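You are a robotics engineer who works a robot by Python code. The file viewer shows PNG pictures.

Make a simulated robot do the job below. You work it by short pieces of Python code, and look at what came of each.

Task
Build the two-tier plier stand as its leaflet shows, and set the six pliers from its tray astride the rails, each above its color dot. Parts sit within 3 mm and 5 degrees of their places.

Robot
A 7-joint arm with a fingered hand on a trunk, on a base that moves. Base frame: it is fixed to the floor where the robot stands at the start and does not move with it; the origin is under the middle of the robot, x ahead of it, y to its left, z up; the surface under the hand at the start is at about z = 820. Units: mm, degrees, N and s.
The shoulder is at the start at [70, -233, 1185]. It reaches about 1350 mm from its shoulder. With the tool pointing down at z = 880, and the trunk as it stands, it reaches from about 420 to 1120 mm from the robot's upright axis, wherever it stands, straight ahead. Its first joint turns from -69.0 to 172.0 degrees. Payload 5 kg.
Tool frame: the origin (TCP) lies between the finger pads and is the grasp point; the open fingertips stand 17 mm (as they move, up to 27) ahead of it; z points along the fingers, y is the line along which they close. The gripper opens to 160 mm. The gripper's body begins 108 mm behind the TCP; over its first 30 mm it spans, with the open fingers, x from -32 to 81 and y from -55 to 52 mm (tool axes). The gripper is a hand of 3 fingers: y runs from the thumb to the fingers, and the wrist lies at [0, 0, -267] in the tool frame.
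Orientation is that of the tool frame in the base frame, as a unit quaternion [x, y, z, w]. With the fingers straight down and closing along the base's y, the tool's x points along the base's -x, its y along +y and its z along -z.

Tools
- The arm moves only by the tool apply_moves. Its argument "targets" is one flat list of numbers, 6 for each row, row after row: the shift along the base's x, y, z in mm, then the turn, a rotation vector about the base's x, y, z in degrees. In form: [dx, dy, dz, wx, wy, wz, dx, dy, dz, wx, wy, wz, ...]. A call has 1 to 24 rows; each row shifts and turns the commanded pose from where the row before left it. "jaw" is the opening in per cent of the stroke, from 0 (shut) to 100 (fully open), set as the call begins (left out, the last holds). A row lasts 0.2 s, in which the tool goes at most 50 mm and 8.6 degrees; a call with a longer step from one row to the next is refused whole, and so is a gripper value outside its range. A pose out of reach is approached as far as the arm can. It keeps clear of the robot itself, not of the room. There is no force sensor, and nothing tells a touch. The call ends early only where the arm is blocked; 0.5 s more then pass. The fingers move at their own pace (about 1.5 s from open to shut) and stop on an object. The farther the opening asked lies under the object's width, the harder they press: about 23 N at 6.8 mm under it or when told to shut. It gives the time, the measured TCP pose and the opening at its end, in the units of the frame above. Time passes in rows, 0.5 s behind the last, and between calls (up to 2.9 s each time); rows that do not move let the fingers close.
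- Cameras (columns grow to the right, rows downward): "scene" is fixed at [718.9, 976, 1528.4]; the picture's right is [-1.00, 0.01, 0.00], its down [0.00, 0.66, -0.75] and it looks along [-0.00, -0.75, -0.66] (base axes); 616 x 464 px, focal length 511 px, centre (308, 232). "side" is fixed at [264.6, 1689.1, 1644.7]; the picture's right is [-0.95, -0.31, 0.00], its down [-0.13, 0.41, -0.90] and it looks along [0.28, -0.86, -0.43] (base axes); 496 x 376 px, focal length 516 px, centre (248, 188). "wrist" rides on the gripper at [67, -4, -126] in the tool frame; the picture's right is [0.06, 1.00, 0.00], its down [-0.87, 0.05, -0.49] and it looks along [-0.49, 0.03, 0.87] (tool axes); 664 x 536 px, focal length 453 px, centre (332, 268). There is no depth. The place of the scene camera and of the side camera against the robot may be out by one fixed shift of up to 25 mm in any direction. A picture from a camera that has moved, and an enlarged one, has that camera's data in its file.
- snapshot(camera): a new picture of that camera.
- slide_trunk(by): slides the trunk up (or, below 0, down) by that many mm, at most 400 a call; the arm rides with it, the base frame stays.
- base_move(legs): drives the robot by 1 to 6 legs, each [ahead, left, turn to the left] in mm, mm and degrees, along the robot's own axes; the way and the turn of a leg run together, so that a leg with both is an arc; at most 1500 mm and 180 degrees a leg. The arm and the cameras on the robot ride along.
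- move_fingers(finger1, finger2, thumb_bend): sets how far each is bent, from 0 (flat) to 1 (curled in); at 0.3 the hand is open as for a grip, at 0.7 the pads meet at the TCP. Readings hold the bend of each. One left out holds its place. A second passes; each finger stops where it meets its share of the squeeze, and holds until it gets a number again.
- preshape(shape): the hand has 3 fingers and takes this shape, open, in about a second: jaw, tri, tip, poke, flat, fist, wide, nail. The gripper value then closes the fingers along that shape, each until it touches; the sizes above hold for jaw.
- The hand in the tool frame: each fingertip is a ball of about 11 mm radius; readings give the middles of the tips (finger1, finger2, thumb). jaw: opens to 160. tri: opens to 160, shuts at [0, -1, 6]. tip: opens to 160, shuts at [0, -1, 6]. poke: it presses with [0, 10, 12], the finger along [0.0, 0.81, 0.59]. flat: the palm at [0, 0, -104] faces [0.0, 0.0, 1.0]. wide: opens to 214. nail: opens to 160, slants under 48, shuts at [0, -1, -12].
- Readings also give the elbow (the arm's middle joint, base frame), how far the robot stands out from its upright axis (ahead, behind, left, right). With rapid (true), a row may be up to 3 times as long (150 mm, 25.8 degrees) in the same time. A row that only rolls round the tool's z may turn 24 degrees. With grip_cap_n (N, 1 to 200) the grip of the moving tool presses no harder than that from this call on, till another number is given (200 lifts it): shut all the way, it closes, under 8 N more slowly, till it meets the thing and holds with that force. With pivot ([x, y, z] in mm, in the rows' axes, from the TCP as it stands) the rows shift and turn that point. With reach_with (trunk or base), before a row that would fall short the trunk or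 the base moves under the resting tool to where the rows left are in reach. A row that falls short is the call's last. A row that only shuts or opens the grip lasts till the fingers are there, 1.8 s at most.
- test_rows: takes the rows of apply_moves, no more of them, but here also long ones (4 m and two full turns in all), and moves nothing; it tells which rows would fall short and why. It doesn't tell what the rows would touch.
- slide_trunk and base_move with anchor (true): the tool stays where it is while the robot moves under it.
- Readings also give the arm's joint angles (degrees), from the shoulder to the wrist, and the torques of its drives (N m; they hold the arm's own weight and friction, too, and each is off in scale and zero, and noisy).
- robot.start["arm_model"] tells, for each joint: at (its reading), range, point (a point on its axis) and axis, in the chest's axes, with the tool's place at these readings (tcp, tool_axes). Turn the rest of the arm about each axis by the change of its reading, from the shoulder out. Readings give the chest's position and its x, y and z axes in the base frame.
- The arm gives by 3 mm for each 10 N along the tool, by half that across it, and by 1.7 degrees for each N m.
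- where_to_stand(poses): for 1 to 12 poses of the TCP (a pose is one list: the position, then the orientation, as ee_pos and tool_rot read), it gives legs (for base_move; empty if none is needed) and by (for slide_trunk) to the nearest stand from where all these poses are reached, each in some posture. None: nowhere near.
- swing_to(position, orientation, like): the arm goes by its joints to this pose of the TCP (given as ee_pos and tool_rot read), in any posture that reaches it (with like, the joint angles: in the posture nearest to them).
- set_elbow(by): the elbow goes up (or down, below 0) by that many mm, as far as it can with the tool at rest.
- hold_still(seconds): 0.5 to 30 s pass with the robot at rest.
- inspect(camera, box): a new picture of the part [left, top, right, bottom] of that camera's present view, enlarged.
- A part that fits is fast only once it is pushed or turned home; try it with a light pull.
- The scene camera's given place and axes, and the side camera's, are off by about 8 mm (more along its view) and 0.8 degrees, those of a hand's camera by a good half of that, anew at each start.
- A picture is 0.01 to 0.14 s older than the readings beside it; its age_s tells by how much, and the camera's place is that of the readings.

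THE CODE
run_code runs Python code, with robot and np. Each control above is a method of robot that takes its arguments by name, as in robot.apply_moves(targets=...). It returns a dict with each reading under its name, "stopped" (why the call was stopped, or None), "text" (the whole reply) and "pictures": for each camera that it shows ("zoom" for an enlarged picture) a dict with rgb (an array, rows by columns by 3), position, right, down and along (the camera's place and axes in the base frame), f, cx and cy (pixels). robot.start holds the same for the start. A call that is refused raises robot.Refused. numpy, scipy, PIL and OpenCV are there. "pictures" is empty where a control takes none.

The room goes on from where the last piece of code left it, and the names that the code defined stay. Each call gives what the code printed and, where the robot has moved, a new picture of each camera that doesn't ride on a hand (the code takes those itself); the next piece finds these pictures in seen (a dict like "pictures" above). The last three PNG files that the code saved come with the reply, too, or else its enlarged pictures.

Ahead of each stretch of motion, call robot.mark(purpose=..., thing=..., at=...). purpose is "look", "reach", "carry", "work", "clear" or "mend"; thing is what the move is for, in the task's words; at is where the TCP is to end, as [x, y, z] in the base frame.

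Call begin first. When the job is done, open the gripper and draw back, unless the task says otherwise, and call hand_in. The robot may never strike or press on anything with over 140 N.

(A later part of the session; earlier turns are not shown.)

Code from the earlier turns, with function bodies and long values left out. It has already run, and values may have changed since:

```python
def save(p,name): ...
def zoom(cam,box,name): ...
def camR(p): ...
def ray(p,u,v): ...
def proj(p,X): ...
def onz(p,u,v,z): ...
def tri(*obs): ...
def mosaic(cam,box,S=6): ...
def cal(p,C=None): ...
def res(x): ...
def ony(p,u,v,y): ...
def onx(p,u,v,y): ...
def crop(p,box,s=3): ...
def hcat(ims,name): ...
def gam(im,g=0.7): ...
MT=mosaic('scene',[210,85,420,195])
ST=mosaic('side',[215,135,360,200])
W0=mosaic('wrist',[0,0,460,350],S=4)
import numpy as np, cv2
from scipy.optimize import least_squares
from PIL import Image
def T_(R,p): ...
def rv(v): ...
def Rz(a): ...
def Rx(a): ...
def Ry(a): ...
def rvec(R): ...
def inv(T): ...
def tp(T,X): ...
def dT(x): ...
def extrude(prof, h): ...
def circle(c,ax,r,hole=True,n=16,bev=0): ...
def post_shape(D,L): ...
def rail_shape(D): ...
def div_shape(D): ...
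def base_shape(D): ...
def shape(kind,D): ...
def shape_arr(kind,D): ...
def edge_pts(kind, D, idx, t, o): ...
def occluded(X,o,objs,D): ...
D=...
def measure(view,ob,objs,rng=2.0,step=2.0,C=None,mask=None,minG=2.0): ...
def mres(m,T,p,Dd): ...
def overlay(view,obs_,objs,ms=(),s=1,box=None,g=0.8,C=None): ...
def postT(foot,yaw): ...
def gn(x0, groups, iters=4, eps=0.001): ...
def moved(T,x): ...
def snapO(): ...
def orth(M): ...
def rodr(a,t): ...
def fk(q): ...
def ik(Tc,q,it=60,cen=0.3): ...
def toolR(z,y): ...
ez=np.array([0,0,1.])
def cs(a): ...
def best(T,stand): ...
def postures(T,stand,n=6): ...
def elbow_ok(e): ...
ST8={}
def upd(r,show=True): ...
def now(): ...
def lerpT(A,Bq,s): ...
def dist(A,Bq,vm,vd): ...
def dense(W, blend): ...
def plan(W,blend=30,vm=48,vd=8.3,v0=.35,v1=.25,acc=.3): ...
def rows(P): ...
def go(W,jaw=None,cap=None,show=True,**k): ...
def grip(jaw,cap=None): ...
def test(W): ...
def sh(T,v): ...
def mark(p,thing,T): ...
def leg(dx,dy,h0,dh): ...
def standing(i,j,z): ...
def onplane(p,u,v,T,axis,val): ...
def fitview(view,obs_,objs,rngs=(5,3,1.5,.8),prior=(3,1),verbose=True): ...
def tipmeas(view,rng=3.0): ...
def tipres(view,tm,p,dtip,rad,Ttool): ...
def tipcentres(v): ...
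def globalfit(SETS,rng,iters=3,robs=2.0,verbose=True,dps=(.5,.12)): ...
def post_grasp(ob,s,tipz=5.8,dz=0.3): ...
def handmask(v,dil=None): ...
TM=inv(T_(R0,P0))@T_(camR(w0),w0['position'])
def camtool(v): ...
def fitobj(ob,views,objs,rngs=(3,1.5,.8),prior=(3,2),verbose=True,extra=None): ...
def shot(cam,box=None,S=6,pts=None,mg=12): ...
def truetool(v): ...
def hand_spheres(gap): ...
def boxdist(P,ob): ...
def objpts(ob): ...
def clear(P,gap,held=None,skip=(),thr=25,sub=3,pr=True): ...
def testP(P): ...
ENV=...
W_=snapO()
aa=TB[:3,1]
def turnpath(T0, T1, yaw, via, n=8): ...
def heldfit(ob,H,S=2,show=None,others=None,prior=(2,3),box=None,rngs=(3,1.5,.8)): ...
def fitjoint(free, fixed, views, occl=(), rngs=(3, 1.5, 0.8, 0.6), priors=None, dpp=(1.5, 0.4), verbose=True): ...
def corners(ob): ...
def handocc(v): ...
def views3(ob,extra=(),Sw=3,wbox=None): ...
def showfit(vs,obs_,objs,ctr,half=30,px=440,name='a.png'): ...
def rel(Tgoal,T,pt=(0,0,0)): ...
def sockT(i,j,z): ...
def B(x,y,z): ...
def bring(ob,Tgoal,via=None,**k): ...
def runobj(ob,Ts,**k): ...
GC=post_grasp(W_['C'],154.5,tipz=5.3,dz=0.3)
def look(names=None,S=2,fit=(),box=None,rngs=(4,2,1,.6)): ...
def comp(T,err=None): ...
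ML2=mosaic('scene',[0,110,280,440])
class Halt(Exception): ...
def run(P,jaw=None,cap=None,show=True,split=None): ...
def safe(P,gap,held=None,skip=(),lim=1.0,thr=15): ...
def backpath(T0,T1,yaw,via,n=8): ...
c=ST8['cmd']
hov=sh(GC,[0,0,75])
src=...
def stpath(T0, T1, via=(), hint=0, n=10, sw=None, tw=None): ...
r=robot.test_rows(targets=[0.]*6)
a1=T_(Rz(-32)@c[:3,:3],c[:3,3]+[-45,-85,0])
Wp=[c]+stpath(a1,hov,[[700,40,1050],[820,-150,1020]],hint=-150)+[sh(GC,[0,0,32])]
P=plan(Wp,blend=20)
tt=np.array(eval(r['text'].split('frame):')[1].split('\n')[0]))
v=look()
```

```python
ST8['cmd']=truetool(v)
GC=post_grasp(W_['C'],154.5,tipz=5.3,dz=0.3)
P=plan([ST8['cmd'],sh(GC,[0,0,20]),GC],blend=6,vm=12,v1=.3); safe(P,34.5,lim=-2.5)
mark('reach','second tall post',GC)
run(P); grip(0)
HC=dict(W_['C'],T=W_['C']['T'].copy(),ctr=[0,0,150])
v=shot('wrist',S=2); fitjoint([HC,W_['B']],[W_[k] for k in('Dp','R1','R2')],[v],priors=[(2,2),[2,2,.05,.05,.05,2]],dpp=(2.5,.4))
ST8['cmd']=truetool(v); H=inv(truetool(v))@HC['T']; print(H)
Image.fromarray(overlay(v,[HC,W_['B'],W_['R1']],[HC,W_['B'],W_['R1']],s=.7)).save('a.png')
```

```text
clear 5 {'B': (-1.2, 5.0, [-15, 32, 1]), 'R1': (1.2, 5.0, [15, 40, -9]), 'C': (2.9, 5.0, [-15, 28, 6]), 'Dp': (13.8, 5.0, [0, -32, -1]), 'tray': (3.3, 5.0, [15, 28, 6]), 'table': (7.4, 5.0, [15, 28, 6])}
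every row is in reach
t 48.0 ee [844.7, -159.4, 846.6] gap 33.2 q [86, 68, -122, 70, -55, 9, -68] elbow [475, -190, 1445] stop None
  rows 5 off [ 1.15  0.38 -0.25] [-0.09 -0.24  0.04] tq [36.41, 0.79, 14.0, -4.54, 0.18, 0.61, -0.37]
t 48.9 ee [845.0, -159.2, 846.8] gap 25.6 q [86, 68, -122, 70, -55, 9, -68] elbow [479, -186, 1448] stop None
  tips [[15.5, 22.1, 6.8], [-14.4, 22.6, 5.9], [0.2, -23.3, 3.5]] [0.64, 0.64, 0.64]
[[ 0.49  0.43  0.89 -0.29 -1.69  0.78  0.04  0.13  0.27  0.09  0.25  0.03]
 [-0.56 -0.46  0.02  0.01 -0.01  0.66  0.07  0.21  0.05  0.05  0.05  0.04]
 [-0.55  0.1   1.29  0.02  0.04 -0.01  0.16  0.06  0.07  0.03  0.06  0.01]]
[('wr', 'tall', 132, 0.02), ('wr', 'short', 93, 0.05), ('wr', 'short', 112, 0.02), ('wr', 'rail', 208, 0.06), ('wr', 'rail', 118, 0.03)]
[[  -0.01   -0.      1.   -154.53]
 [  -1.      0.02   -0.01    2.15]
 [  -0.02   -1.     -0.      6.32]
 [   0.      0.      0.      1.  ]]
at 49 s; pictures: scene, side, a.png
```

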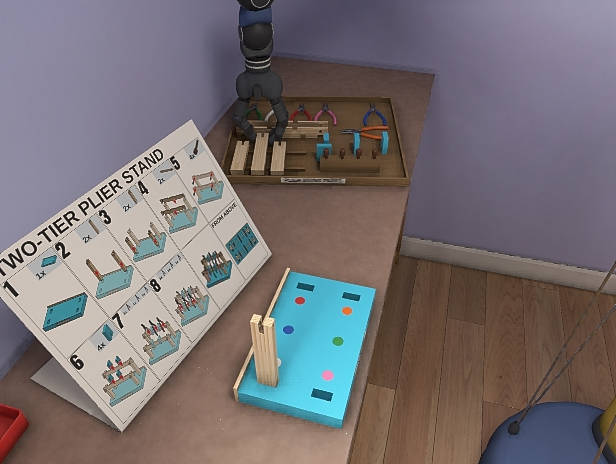

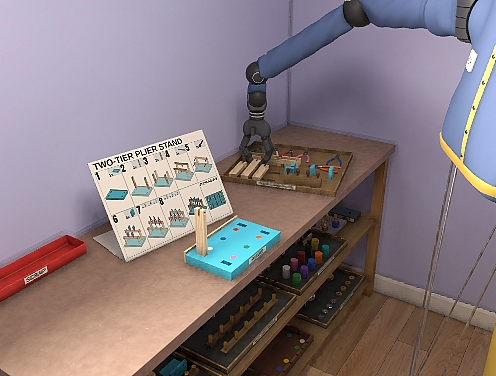

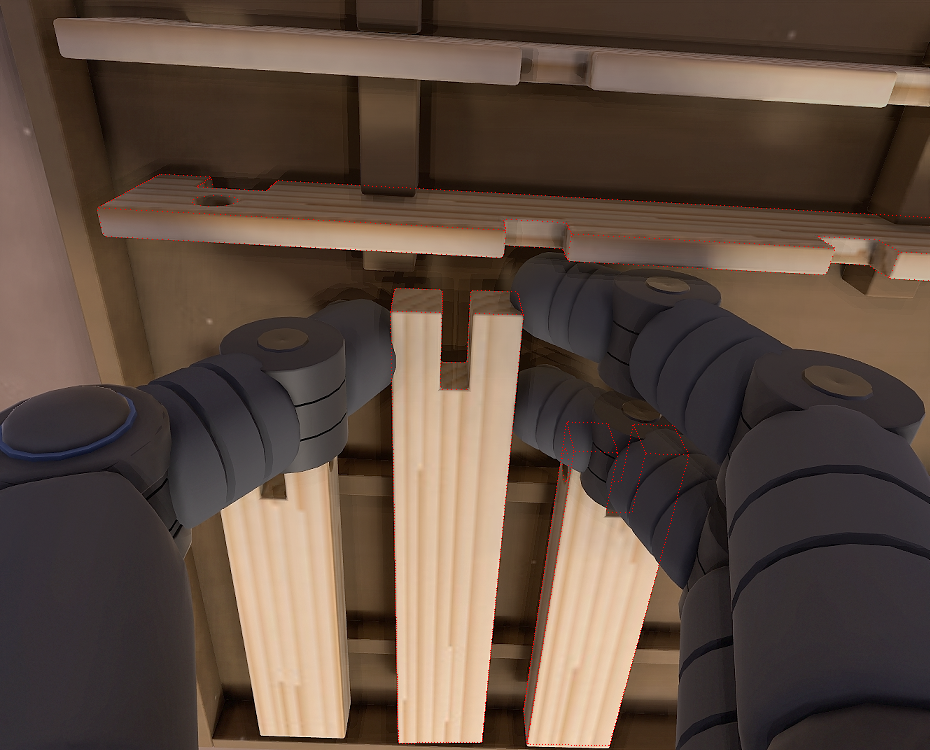

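```python
def carry_post(name,ob,H,i,j,thing,hover=8,via=None,ff=(0,0,0)):
    W_.pop(name,None); c=ST8['cmd']; PL=sh(standing(i,j,hover)@inv(H),ff)
    up=sh(c,[0,0,60]); top=sh(PL,[0,0,22])
    via=via or [[670,-90,1060],[650,PL[1,3]-170,PL[2,3]+70]]
    P=plan([c]+stpath(up,top,via,hint=190)+[PL],blend=25); print('roll',ST8['roll'])
    safe(P,26,(ob,H),lim=-2); assert min([v[0] for v in clear(P[3:],26,(ob,H),pr=False).values()]+[9])>4
    mark('carry',thing,standing(i,j,-23.6)@inv(H))
    k=max(4,len(P)-25); run(P[:k+1],show=False)
    H2,v=heldfit(ob,H,box=[200,100,480,536]); assert np.linalg.norm(rvec(H2[:3,:3]@H[:3,:3].T))<2.5
    run(P[k:]); ob['T']=ST8['cmd']@H2; return H2
def meas_post(ob,i,j,rngs=(4,2,1,.6),ctrz=5,show=True):
    ob['ctr']=[0,0,20]; x,y=i*42,j*100
    vs=views3(ob,[B(x-25,y+20,0),B(x+25,y+20,0),B(x-25,y-20,0),B(x+25,y-20,0)],wbox=[100,150,460,536])
    st=[o for k,o in W_.items() if o['kind'] and o['T'][1,3]>200]
    fitjoint([ob],st,vs,rngs=rngs,dpp=(2.5,.4)); d,a=rel(standing(i,j,0),ob['T'])
    if show: showfit(vs,[ob,W_['base']],[ob]+st,B(x,y,ctrz),half=24,px=330)
    print('true-cmd',truetool(vs[2])[:3,3]-ST8['cmd'][:3,3]); ST8['cmd']=truetool(vs[2]); return d,a,vs
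H=carry_post('C',HC,H,1,-1,'second tall post')
d,a,vs=meas_post(HC,1,-1)
```

```text
roll 197.07889506860047
clear 30 {'B': (-1.5, 0.0, [-15, 32, -4]), 'Dp': (13.7, 0.0, [0, -28, -1]), 'R1': (1.7, 0.0, [15, 36, -9]), 'table': (8.3, 0.0, [-15, 24, 6]), 'held-table': (11.9, 0.0), 'tray': (4.2, 0.0, [-15, 24, 6]), 'held-tray': (7.8, 0.0), 'held-base': (9.0, 30.0)}
every row is in reach
fit [ 0.11  0.97 -0.09 -1.08  0.28  0.06] sd [0.09 0.19 0.26 0.16 0.22 0.07] [('wrist', 132, 0.06)]
in hand: moved [-0.85  0.39  0.31] turned [ 0.29  1.07 -0.07]
t 56.0 ee [728.0, 359.9, 1013.1] gap 18.8 q [62, 68, -119, 103, 41, 28, 157] elbow [449, -194, 1366] stop None
  rows 24 off [-1.34  0.72  0.84] [-0.09  0.02 -0.34] tq [28.96, 14.95, 13.93, 6.41, 3.85, 1.26, -0.58]
[[-0.5   2.56 -1.42 -0.09  1.08  2.59  0.05  0.12  0.13  0.08  0.03  0.31]
 [-0.84 -2.32 -1.47  0.37 -0.3  -0.2   0.18  0.16  0.27  0.05  0.03  0.02]]
[('sc', 'tall', 99, 0.32), ('si', 'tall', 84, 0.47), ('wr', 'tall', 27, 0.19), ('wr', 'base', 50, 0.04), ('wr', 'tall', 33, 0.04)]
from its place (back,left,up): [-0.93  5.3   5.75] turn [0.7  0.94 2.86]
true-cmd [-0.26 -2.4  -1.53]
at 56 s; pictures: scene, side, a.png
```

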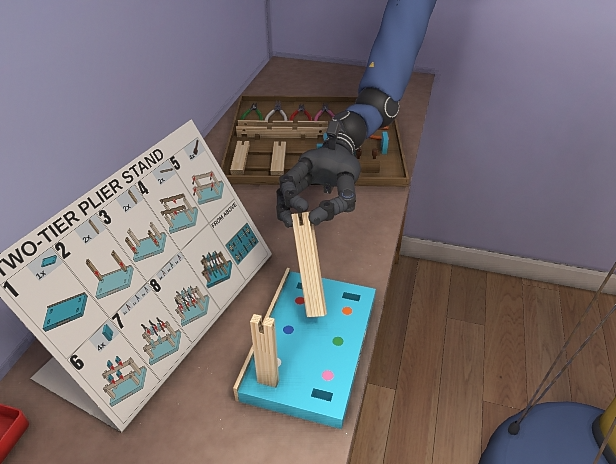

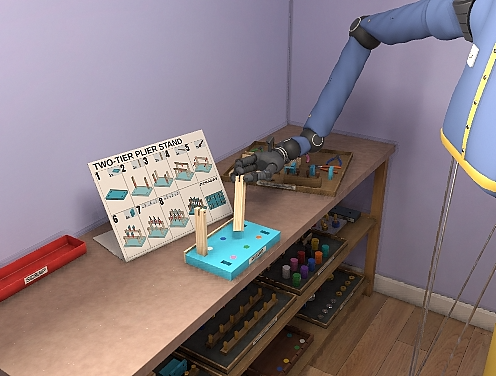

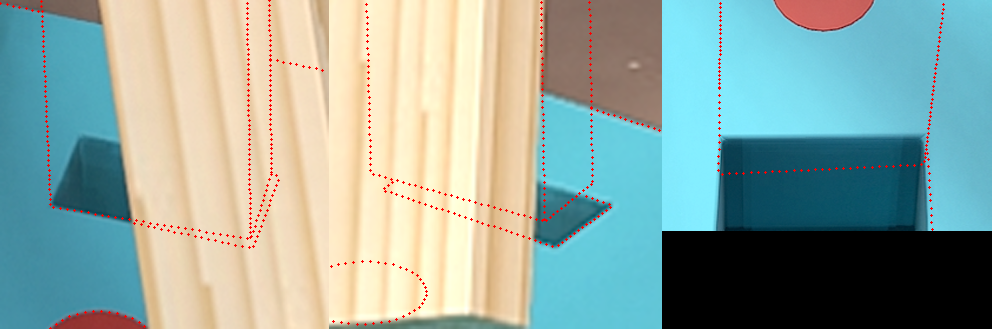

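```python
print(ST8['r']['text'])
vS=shot('scene',[270,170,370,335]); vD=shot('side',[215,140,290,245]); vW=shot('wrist',S=2)
hcat([vS['rgb'],vD['rgb']],'a.png'); save(vW,'b.png')
```

```text
time: 56.0
ee_pos: [728.0, 359.9, 1013.1]
tool_rot: [0.575, 0.415, 0.566, -0.421]
finger_gap: 18.8
shape: jaw
bend: [0.73, 0.63, 0.66]
fingertips: [[14.6, 6.1, 0.0], [-15.2, 23.2, 5.5], [0.4, -17.3, 4.1]]
joint angles: [62.3, 67.8, -119.0, 102.9, 41.0, 27.6, 156.9]
joint torques: [28.96, 14.95, 13.93, 6.41, 3.85, 1.26, -0.58]
elbow: [448.9, -194.5, 1366.5]
joints allow a turn about the tool's z of: [10.0, -330.0]
trunk travel left (down, up): [-883.0, 57.0]
robot x, y, heading: [-9.0, 451.2, 15.2]
stands out: [734.0, 280.0, 280.0, 841.0]
chest position: [-2.4, 445.1, 1495.4]
chest axes: [[0.9661, 0.258, -0.0031], [-0.258, 0.9661, 0.0057], [0.0044, -0.0047, 1.0]]
at 56 s; pictures: a.png, b.png
```

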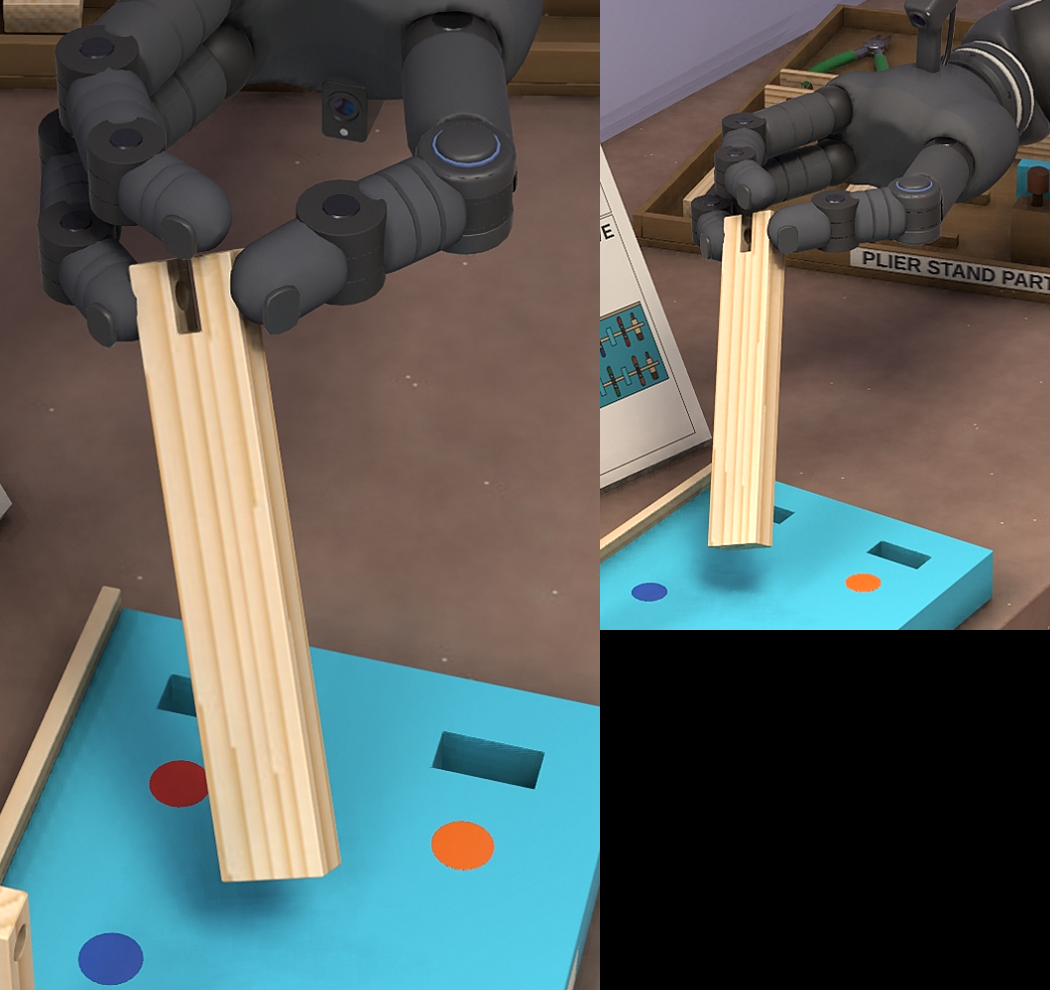

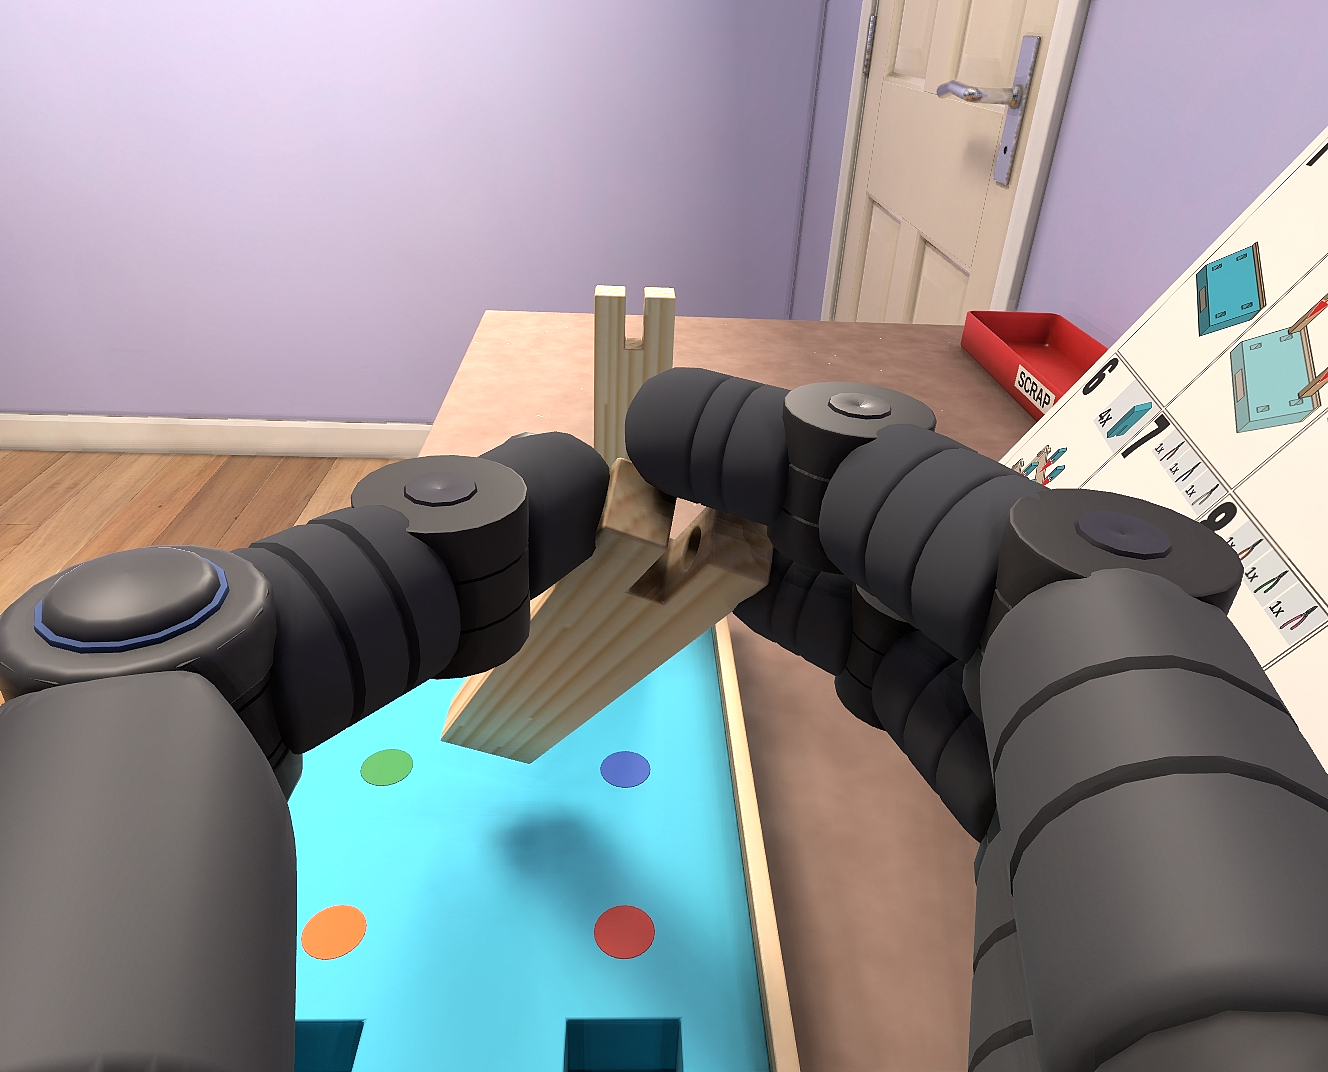

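```python
src=r'''
def initpose(ob,corr):
    # corr: (view, local point, pixel)
    T0=ob['T'].copy(); ps={id(v):cal(v) for v,X,u in corr}
    f=lambda x: np.concatenate([(proj(ps[id(v)],tp(moved(T0,x),X))-u) for v,X,u in corr])
    s=least_squares(f,np.zeros(6),loss='soft_l1',f_scale=3); ob['T']=moved(T0,s.x); print('init residual px',np.abs(f(s.x)).mean().round(1))
'''
exec(src); open('lib5.py','a').write(src)
HC['T']=standing(1,-1,10); w_,t_,L_=D['pw']/2,D['pt']/2,D['L1']
# local x points to the front, local y to the right
fitjoint([],[W_['base'],W_['A']],[vW],occl=[dict(kind=None,T=T_(np.eye(3),B(20,-70,30)),boxes=[([-15,-20,0],[15,20,130])])],dpp=(2.5,.4))
initpose(HC,[(vS,[-w_,-t_,0],(221,881)),(vS,[w_,-t_,0],(324,877)),(vS,[w_,t_,0],(341,863)),(vS,[-w_,-t_,L_],(130,265)),(vS,[w_,-t_,L_],(232,251)),
 (vD,[-w_,-t_,0],(709-600,545)),(vD,[w_,-t_,0],(754-600,543)),(vD,[-w_,-t_,L_],(724-600,216)),(vW,[w_,t_,0],(441,740)),(vW,[-w_,t_,0],(529,764)),(vW,[w_,t_,L_],(600,527))])
HC['ctr']=[0,0,80]
fitjoint([HC],[W_['base'],W_['A']],[vS,vD,vW],dpp=(2.5,.4)); rel(standing(1,-1,0),HC['T'])
ST8['cmd']=truetool(vW); H=inv(ST8['cmd'])@HC['T']; print(H)
print('tips in post frame',tp(inv(H),ST8['r']['fingertips']))
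showfit([vS,vD,vW],[HC],[HC],tp(HC['T'],[0,0,90]),half=95,px=440)
```

```text
[[ 0.2  -2.01  0.31  0.11 -0.17 -0.06  0.45  0.24  0.5   0.09  0.07  0.06]]
[('wr', 'base', 91, 0.07), ('wr', 'tall', 79, 0.1)]
init residual px 0.7
[[ 0.15  0.31 -0.09 -0.18  0.11  0.15  0.02  0.09  0.07  0.08  0.1   0.13]
 [ 0.44 -1.7   1.2  -0.04 -0.12 -0.04  0.17  0.18  0.32  0.06  0.03  0.02]]
[('sc', 'tall', 155, 0.05), ('si', 'tall', 161, 0.1), ('wr', 'tall', 131, 0.03), ('wr', 'base', 96, 0.07), ('wr', 'tall', 81, 0.08)]
from its place (back,left,up): [-43.75  83.19  32.  ] turn [33.07 20.54 -4.3 ]
[[   0.34   -0.53    0.78 -130.93]
 [  -0.94   -0.14    0.31  -45.19]
 [  -0.05   -0.84   -0.54   90.38]
 [   0.      0.      0.      1.  ]]
tips in post frame [[  6.1   -8.04 178.54]
 [-20.37   0.6  157.67]
 [ 23.04  -0.7  157.92]]
at 56 s; pictures: a.png
```

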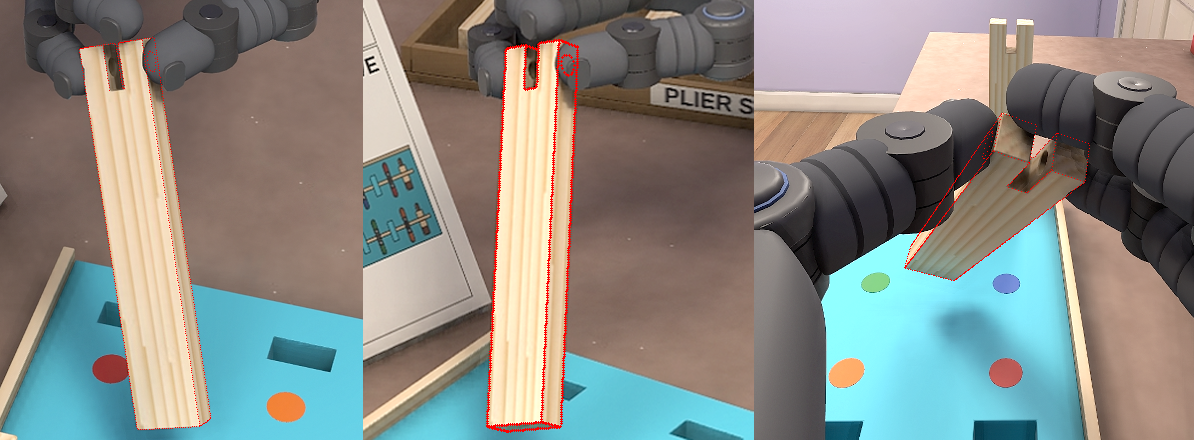

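```python
c=ST8['cmd']; PL=standing(1,-1,9)@inv(H)
Wp=stpath(c,PL,[(c[:3,3]+PL[:3,3])/2+[0,0,22]],hint=0); P=plan(Wp,blend=0,vd=5,vm=20)
safe(P,24,(HC,H),lim=5)
mark('mend','second tall post',standing(1,-1,-23.6)@inv(H))
run(P); print(ST8['r']['fingertips']); HC['T']=ST8['cmd']@H
d,a,vs=meas_post(HC,1,-1,rngs=(6,4,2,1,.6))
```

```text
clear 11 {'held-base': (10.0, 11.0)}
every row is in reach
t 58.9 ee [721.7, 368.6, 1023.6] gap 18.7 q [82, 74, -118, 118, -5, 3, 134] elbow [431, -225, 1448] stop None
  rows 11 off [-2.52  2.48 -0.34] [0.07 0.28 0.14] tq [29.58, 3.29, 16.31, 2.76, 3.12, 0.94, -0.44]
[[14.6, 6.1, 0.0], [-15.2, 23.2, 5.5], [0.2, -17.3, 4.6]]
[[ 0.2   3.04  0.31  0.94  0.08 -0.    0.03  0.05  0.08  0.06  0.03  0.15]
 [ 1.3  -0.68  0.69 -0.1  -0.08 -0.    0.18  0.27  0.22  0.05  0.04  0.03]]
[('sc', 'tall', 132, 0.05), ('si', 'tall', 136, 0.07), ('wr', 'tall', 119, 0.04), ('wr', 'base', 93, 0.09)]
from its place (back,left,up): [-0.77  3.29  9.31] turn [ 0.88  0.34 -0.  ]
true-cmd [0.65 0.85 0.46]
at 59 s; pictures: scene, side, a.png
```

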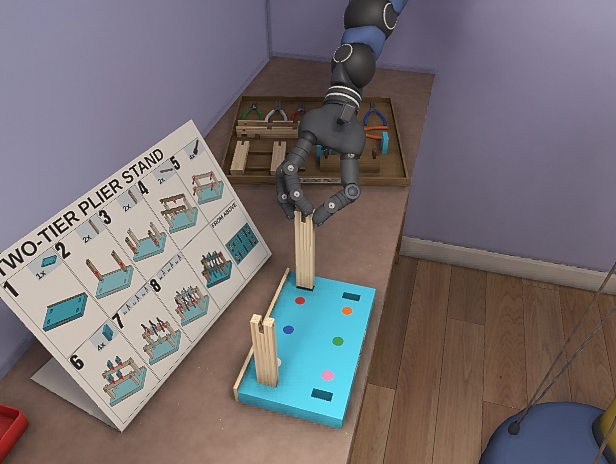

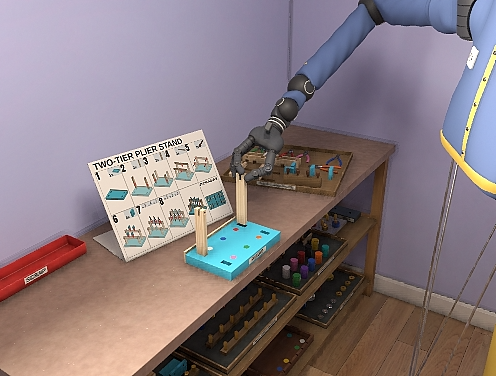

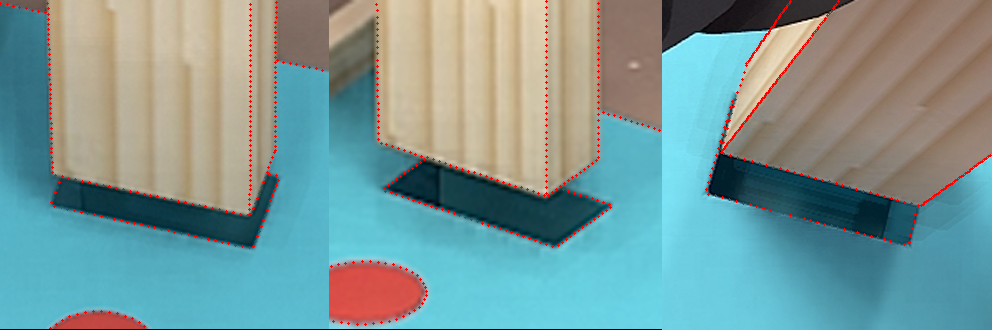

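```python
bring(HC,standing(1,-1,2.5),vm=10)
d,a,vs=meas_post(HC,1,-1,rngs=(2,1,.6))
if np.abs(d[:2]).max()<1.0:
    runobj(HC,[standing(1,-1,z) for z in(1.8,0.8,-0.5,-2,-3.5)])
    d,a,vs=meas_post(HC,1,-1)
```

```text
t 59.7 ee [723.9, 367.1, 1015.8] gap 18.7 q [82, 74, -119, 118, -5, 2, 134] elbow [433, -221, 1446] stop None
  rows 3 off [-0.56  0.8  -1.78] [ 0.09 -0.39 -0.  ] tq [28.82, 2.23, 17.88, 4.09, 3.17, 1.02, -0.41]
[[ 2.    0.05 -0.51 -0.16 -0.81 -0.9   0.03  0.05  0.08  0.06  0.03  0.15]
 [ 0.96 -0.96  0.07 -0.07 -0.09 -0.08  0.18  0.27  0.21  0.05  0.04  0.03]]
[('sc', 'tall', 132, 0.06), ('si', 'tall', 133, 0.08), ('wr', 'tall', 126, 0.03), ('wr', 'base', 89, 0.07)]
from its place (back,left,up): [2.2  0.62 1.99] turn [ 0.07 -0.82 -0.9 ]
true-cmd [ 0.57  0.4  -0.43]
at 60 s; pictures: scene, side, a.png
```

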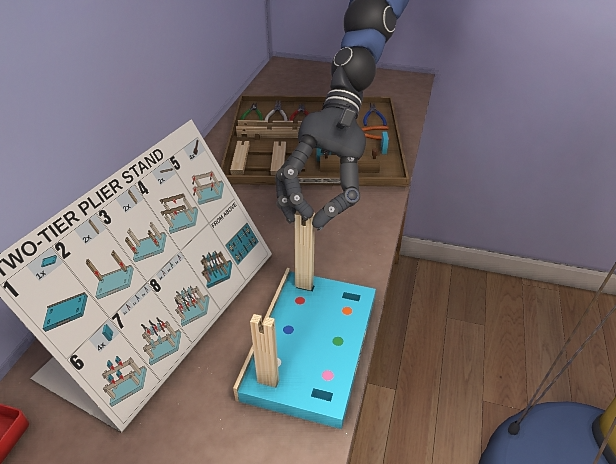

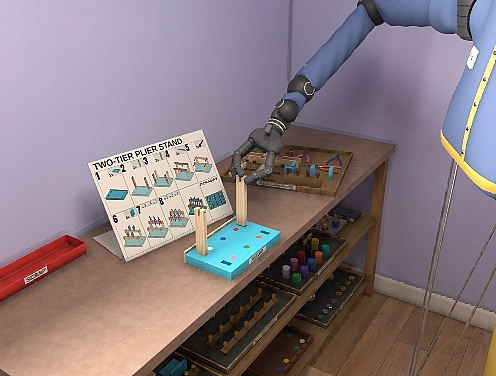

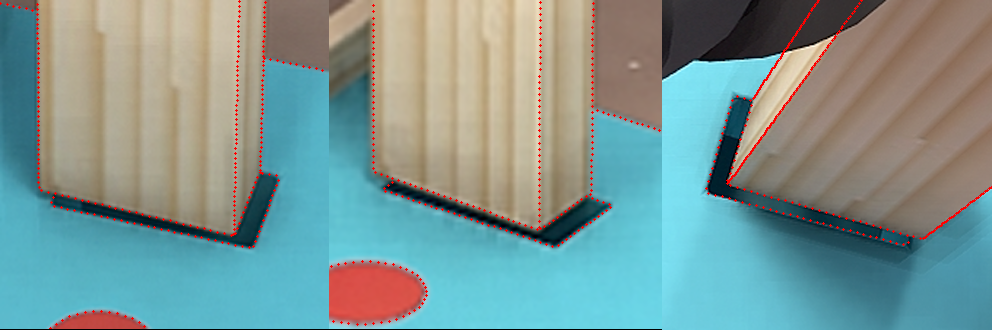

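```python
Hn=inv(ST8['cmd'])@HC['T']; print(Hn[:3,3]-H[:3,3],rvec(Hn[:3,:3]@H[:3,:3].T)); H=Hn
def shift(ob,dB,**k):
    v=W_['base']['T'][:3,:3]@np.asarray(dB,float); r=go([sh(ST8['cmd'],v)],**k); ob['T']=sh(ob['T'],v); return r
shift(HC,[-d[0],-d[1],0],vm=3)
d,a,vs=meas_post(HC,1,-1,rngs=(2,1,.6))
Hn=inv(ST8['cmd'])@HC['T']; print(Hn[:3,3]-H[:3,3],rvec(Hn[:3,:3]@H[:3,:3].T)); H=Hn
```

```text
[0.64 0.96 1.91] [-1.51  0.35  0.25]
t 60.8 ee [720.7, 367.2, 1017.8] gap 18.7 q [82, 74, -118, 118, -5, 2, 134] elbow [430, -223, 1450] stop None
  rows 3 off [-2.05  0.49  0.65] [-0.03 -0.14 -0.01] tq [28.27, 2.19, 16.26, 4.39, 2.98, 0.82, -0.1]
[[-0.49 -0.65 -0.09 -0.01 -0.01  0.37  0.03  0.08  0.1   0.06  0.03  0.2 ]
 [-3.36 -0.39 -0.98 -0.2  -0.69 -0.42  0.21  0.3   0.25  0.06  0.04  0.03]]
[('sc', 'tall', 131, 0.06), ('si', 'tall', 134, 0.08), ('wr', 'tall', 122, 0.2), ('wr', 'base', 64, 0.21)]
from its place (back,left,up): [-0.29 -0.76  1.9 ] turn [ 0.06 -0.84 -0.53]
true-cmd [-3.59  1.03 -1.39]
[ 0.11  1.63 -1.02] [1.   0.41 0.11]
at 61 s; pictures: scene, side, a.png
```

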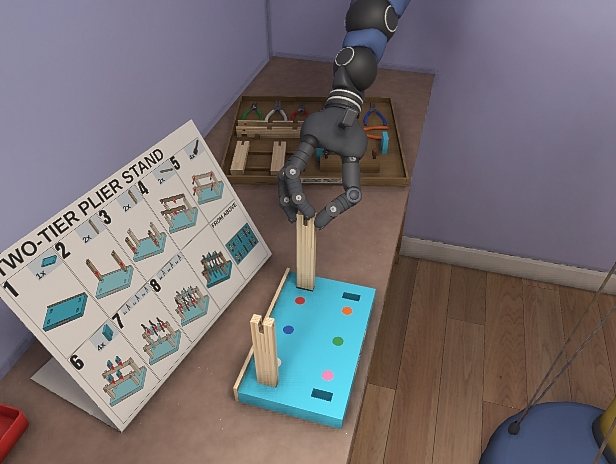

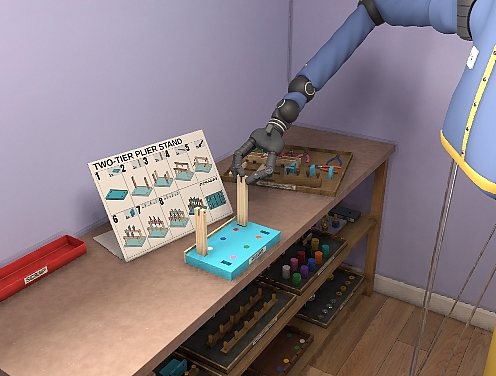

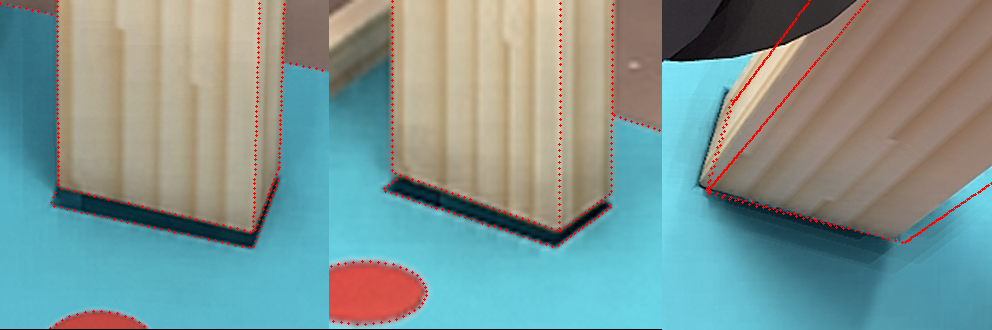

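```python
def setdp(v,T):
    v['dp']=np.r_[(T@TM)[:3,3]-v['position'],rvec(T[:3,:3]@v['Ttool'][:3,:3].T)]
def shot(cam,box=None,S=6,pts=None,mg=12):
    if pts is not None:
        p=robot.snapshot(camera=cam)['pictures'][cam]; p['cam']=cam; u=proj(cal(p),np.array(pts)); box=np.r_[u.min(0)-mg,u.max(0)+mg]
    if box is None: box=[0,0,664,536]
    v=mosaic(cam,box,S); v['Ttool']=camtool(robot.snapshot(camera='wrist')['pictures']['wrist']); v['tips']=np.array(ST8['r']['fingertips'])
    if cam=='wrist':
        c=ST8['cmd']
        if np.linalg.norm(c[:3,3]-v['Ttool'][:3,3])<6: setdp(v,lerpT(c,v['Ttool'],.25))
    return handmask(v)
def heldfit(ob,H,S=2,prior=(2,3),box=None,rngs=(3,1.5,.8)):
    v=shot('wrist',box,S=S); Tt=truetool(v); ob['T']=Tt@H
    fitobj(ob,[v],[ob],prior=prior,rngs=rngs); H2=inv(Tt)@ob['T']
    print('in hand: moved',tp(H2,ob['ctr'])-tp(H,ob['ctr']),'turned',rvec(H2[:3,:3]@H[:3,:3].T)); return H2,v
prevc=sh(ST8['cmd'],[3.59,-1.03,1.39]); prevc[:3,:3]=now()[:3,:3]
setdp(vs[2],prevc); st=[W_['base'],W_['A']]
fitjoint([HC],st,vs,rngs=(4,2,1,.6),dpp=(2.5,.4)); d,a=rel(standing(1,-1,0),HC['T']); ST8['cmd']=truetool(vs[2])
Hn=inv(ST8['cmd'])@HC['T']; print(Hn[:3,3]-H[:3,3],rvec(Hn[:3,:3]@H[:3,:3].T)); H=Hn
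showfit(vs,[HC,W_['base']],[HC]+st,B(42,-100,3),half=24,px=330)
```

```text
[[-0.02 -0.21 -0.16 -0.06  0.01 -0.42  0.03  0.06  0.09  0.06  0.03  0.15]
 [ 1.59 -2.94  0.69 -0.01  0.    0.01  0.18  0.28  0.2   0.05  0.04  0.03]]
[('sc', 'tall', 132, 0.07), ('si', 'tall', 134, 0.08), ('wr', 'tall', 125, 0.05), ('wr', 'base', 74, 0.05)]
from its place (back,left,up): [-0.24 -0.99  1.74] turn [ 0.   -0.84 -0.95]
[-0.21 -1.58  1.09] [-1.03 -0.43 -0.13]
at 61 s; pictures: a.png
```

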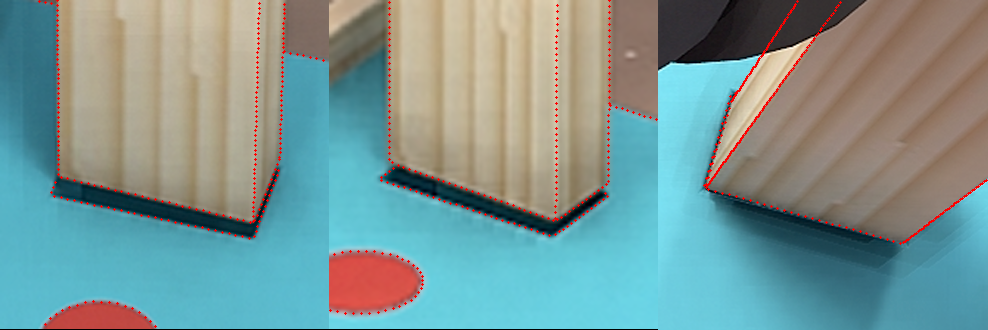

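```python
bring(HC,sh(standing(1,-1,1.8),-0.15*aa),vm=2,vd=.5)
d,a,vs=meas_post(HC,1,-1,rngs=(3,1.5,.8,.6))
if np.abs(d[:2]).max()<.7:
    v_=-(W_['base']['T'][:3,:2]@d[:2])*.7
    runobj(HC,[sh(HC['T'],v_+[0,0,z-d[2]]) for z in(1.2,0.4,-0.6,-2,-3.5)])
    d,a,vs=meas_post(HC,1,-1)
```

```text
t 62.2 ee [723.1, 368.6, 1016.2] gap 18.7 q [82, 74, -118, 118, -5, 3, 134] elbow [438, -219, 1446] stop None
  rows 5 off [-1.92  2.65 -0.97] [-0.13 -0.28 -0.48] tq [27.39, 2.49, 17.79, 3.9, 2.87, 1.08, -0.28]
[[ 0.31 -0.22 -0.8  -0.21 -0.21 -0.4   0.03  0.06  0.08  0.06  0.03  0.15]
 [ 1.21 -2.31  0.13 -0.    0.03 -0.08  0.18  0.28  0.21  0.06  0.04  0.03]]
[('sc', 'tall', 134, 0.06), ('si', 'tall', 137, 0.08), ('wr', 'tall', 124, 0.03), ('wr', 'base', 84, 0.05)]
from its place (back,left,up): [ 0.45 -0.33  1.  ] turn [-0.15 -0.26 -0.4 ]
true-cmd [-0.21  0.36 -0.88]
t 63.4 ee [723.6, 369.9, 1014.5] gap 18.7 q [82, 73, -118, 118, -5, 3, 134] elbow [439, -220, 1451] stop None
  rows 5 off [-0.96  3.29  2.71] [ 0.04 -0.05 -0.05] tq [29.29, 1.61, 17.15, 3.86, 3.39, 1.26, -0.39]
[[ 0.03  0.16  1.81 -0.14  0.1  -0.03  0.04  0.09  0.2   0.11  0.03  0.17]
 [ 0.89 -0.83 -0.46 -0.06 -0.01 -0.1   0.19  0.41  0.36  0.09  0.04  0.03]]
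[('sc', 'tall', 114, 0.06), ('si', 'tall', 117, 0.09), ('wr', 'tall', 108, 0.05), ('wr', 'base', 86, 0.07)]
from its place (back,left,up): [ 0.1   0.01 -1.69] turn [-0.31 -0.21 -0.44]
true-cmd [0.29 0.54 1.57]
at 63 s; pictures: scene, side, a.png
```

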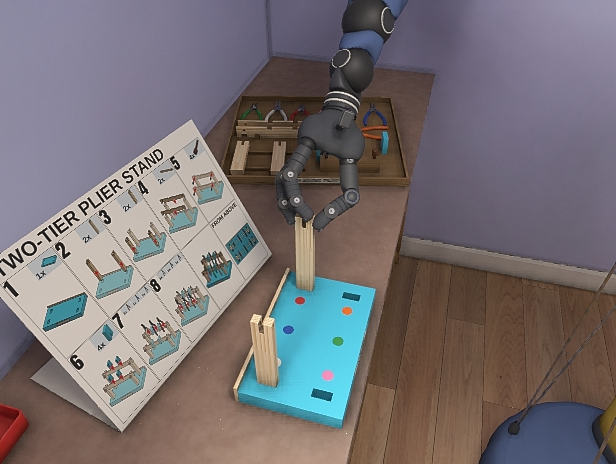

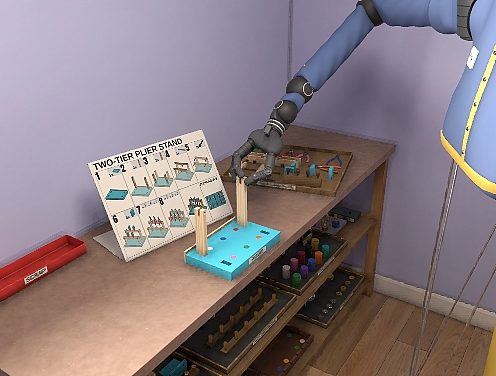

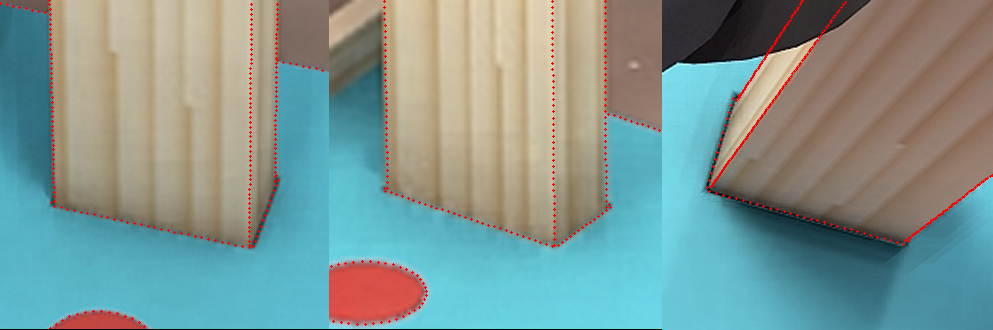

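```python
runobj(HC,[standing(1,-1,z) for z in(-4,-8,-13,-18,-22,-25,-26.5)])
HC['T']=standing(1,-1,-23.6)
d,a,vs=meas_post(HC,1,-1,ctrz=130)
```

```text
t 65.0 ee [723.3, 368.3, 990.5] gap 18.7 q [80, 72, -119, 115, -2, 5, 132] elbow [446, -213, 1442] stop None
  rows 7 off [-1.77  2.2   1.93] [ 0.45 -0.14  0.11] tq [24.46, 2.92, 13.58, 3.2, 0.98, 0.39, -0.35]
[[-0.01 -0.24  0.53 -0.4   0.06  0.29  0.05  0.1   0.19  0.1   0.03  0.17]
 [ 0.83 -0.12  0.61 -0.26 -0.07  0.07  0.19  0.39  0.33  0.09  0.04  0.03]]
[('sc', 'tall', 98, 0.05), ('si', 'tall', 104, 0.11), ('wr', 'tall', 96, 0.04), ('wr', 'base', 91, 0.09)]
from its place (back,left,up): [  0.07  -0.37 -23.07] turn [-0.4  -0.05  0.29]
true-cmd [0.02 0.7  3.32]
at 65 s; pictures: scene, side, a.png
```

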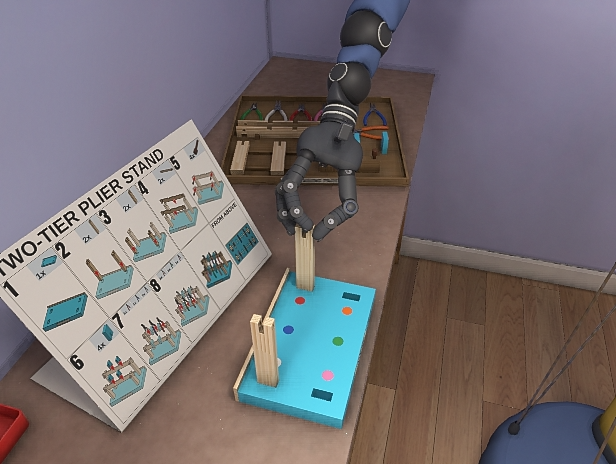

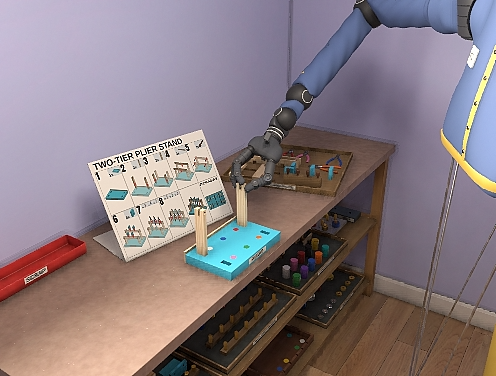

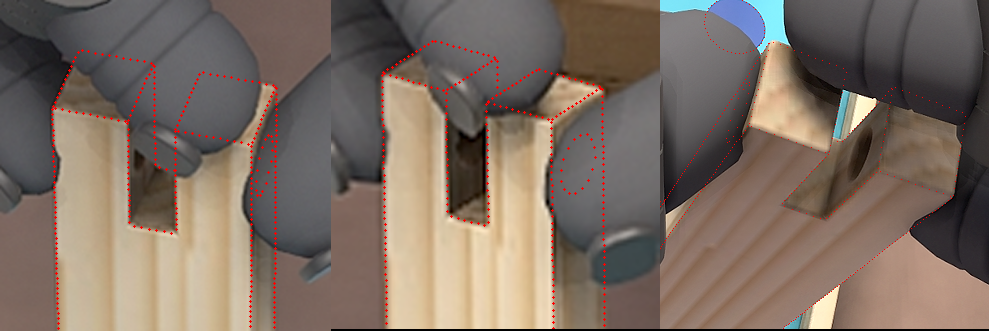

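```python
c1=crop(W0,[1380,1230,1640,1400],3); c2=crop(MT,[50,420,220,570],4); c3=crop(ST,[20,170,160,290],4)
hcat([gam(c1['rgb'],.55),gam(c2['rgb'],.55),gam(c3['rgb'],.55)],'a.png')
```

```text
at 65 s; pictures: none, as the robot has not moved
```

View /workdir/runs/start0/a.png

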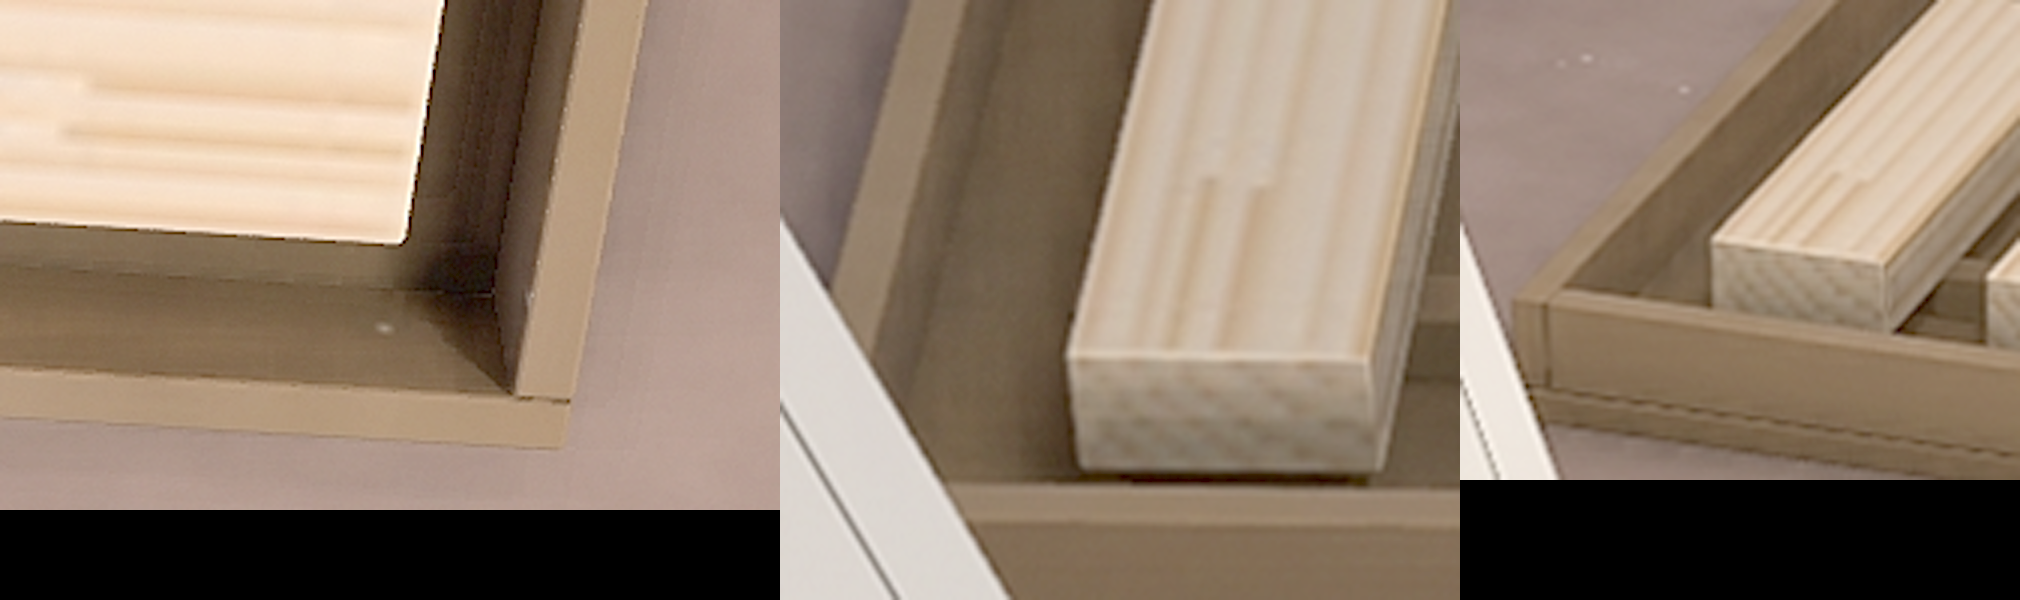

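```python
p1=cal(c1);p2=cal(c2);p3=cal(c3)
print('inner top',tri((p1,517,396),(p3,1562-1460,291)),'outer',tri((p1,563,446),(p3,1514-1460,300)),'floor',onz(p1,494,293,826.5))
for z in(840,842,844): print(z,onz(p1,517,396,z),onz(p2,975-780,0,z),onz(p2,873-780,355,z),onz(cal(MT),192,62,z))
print(tp(W_['Dp']['T'],[14.9,0,0]),tp(W_['Dp']['T'],[14.9,0,95]))
save(crop(ML2,[0,0,10,10],1),'a.png')
```

```text
inner top (array([930.19,   6.35, 841.81]), [0.2, 0.2]) outer (array([936.35,  11.37, 841.41]), [0.0, 0.0]) floor [930.61   5.98 826.5 ]
840 [931.95   6.76 840.  ] [928.48 -82.86 840.  ] [930.65 -18.69 840.  ] [ 922.36 -403.72  840.  ]
842 [930.36   6.34 842.  ] [927.88 -79.74 842.  ] [930.04 -15.75 842.  ] [ 921.78 -399.66  842.  ]
844 [928.77   5.93 844.  ] [927.29 -76.62 844.  ] [929.44 -12.82 844.  ] [ 921.2 -395.6  844. ]
[909.4   -6.8  841.26] [ 907.17 -101.77  841.26]
at 65 s; pictures: a.png
```

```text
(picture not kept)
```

```python
ENV['tray']=dict(kind=None,T=T_(Rz(-1.32),[930.3,6.3,826.5]),boxes=[([-441,-411,-4],[5,5,0]),([0,-411,0],[5,5,15.3]),([-441,-411,0],[-436,5,15.3]),([-441,0,0],[5,5,15.3]),([-441,-411,0],[5,-406,15.3])])
W_['C']=dict(kind='tall',T=standing(1,-1,-23.5))
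GB=post_grasp(W_['B'],95,tipz=5.3,dz=0.3)
c=ST8['cmd']; c0=sh(c,[0,0,4]); up=sh(c,-c[:3,2]*35+ez*22)
Wp=[c0]+stpath(up,sh(GB,[0,0,75]),[[700,150,1080],[780,-90,1020]],hint=-190)+[sh(GB,[0,0,28])]; print(ST8['roll'])
P=plan(Wp,blend=20); safe(P,42,lim=1.5)
mark('clear','second tall post',up)
run([c,c0,c0]+P[1:4],jaw=27)
mark('reach','short post',GB)
run(P[3:])
v=look(fit=['B']); ST8['cmd']=truetool(v)
Image.fromarray(overlay(v,[o for o in W_.values() if o['kind']],list(W_.values()),s=.5)).save('a.png')
```

```text
-175.79078489561348
clear 27 {'C': (3.2, 0.3, [-15, 32, 6])}
every row is in reach
t 66.5 ee [713.8, 311.3, 1033.9] gap 45.1 q [84, 80, -117, 118, -12, 7, 125] elbow [387, -252, 1465] stop None
  rows 5 off [-1.31 -0.23 -4.44] [ 0.09  0.47 -0.37] tq [24.48, 2.0, 17.66, 2.92, 2.8, 1.04, -0.25]
t 71.7 ee [796.4, -98.8, 871.2] gap 45.3 q [92, 72, -125, 84, -56, 3, -60] elbow [454, -210, 1473] stop None
  rows 24 off [-2.21  0.91 -3.69] [-0.25 -0.06 -0.46] tq [32.36, -4.5, 15.2, -3.68, 0.12, 0.16, -0.12]
[[-0.15  1.62 -0.    0.   -0.    0.03  0.07  0.05  0.05  0.05  0.05  0.04]
 [ 0.19  1.22  0.57 -0.06 -0.03  0.01  0.24  0.13  0.08  0.04  0.06  0.02]]
[('wr', 'short', 126, 0.03), ('wr', 'short', 137, 0.06), ('wr', 'div', 68, 0.04), ('wr', 'div', 10, 0.07)]
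true-cmd [-1.67  0.92 -4.08] [-0.34 -0.15 -0.3 ]
at 72 s; pictures: scene, side, a.png
```

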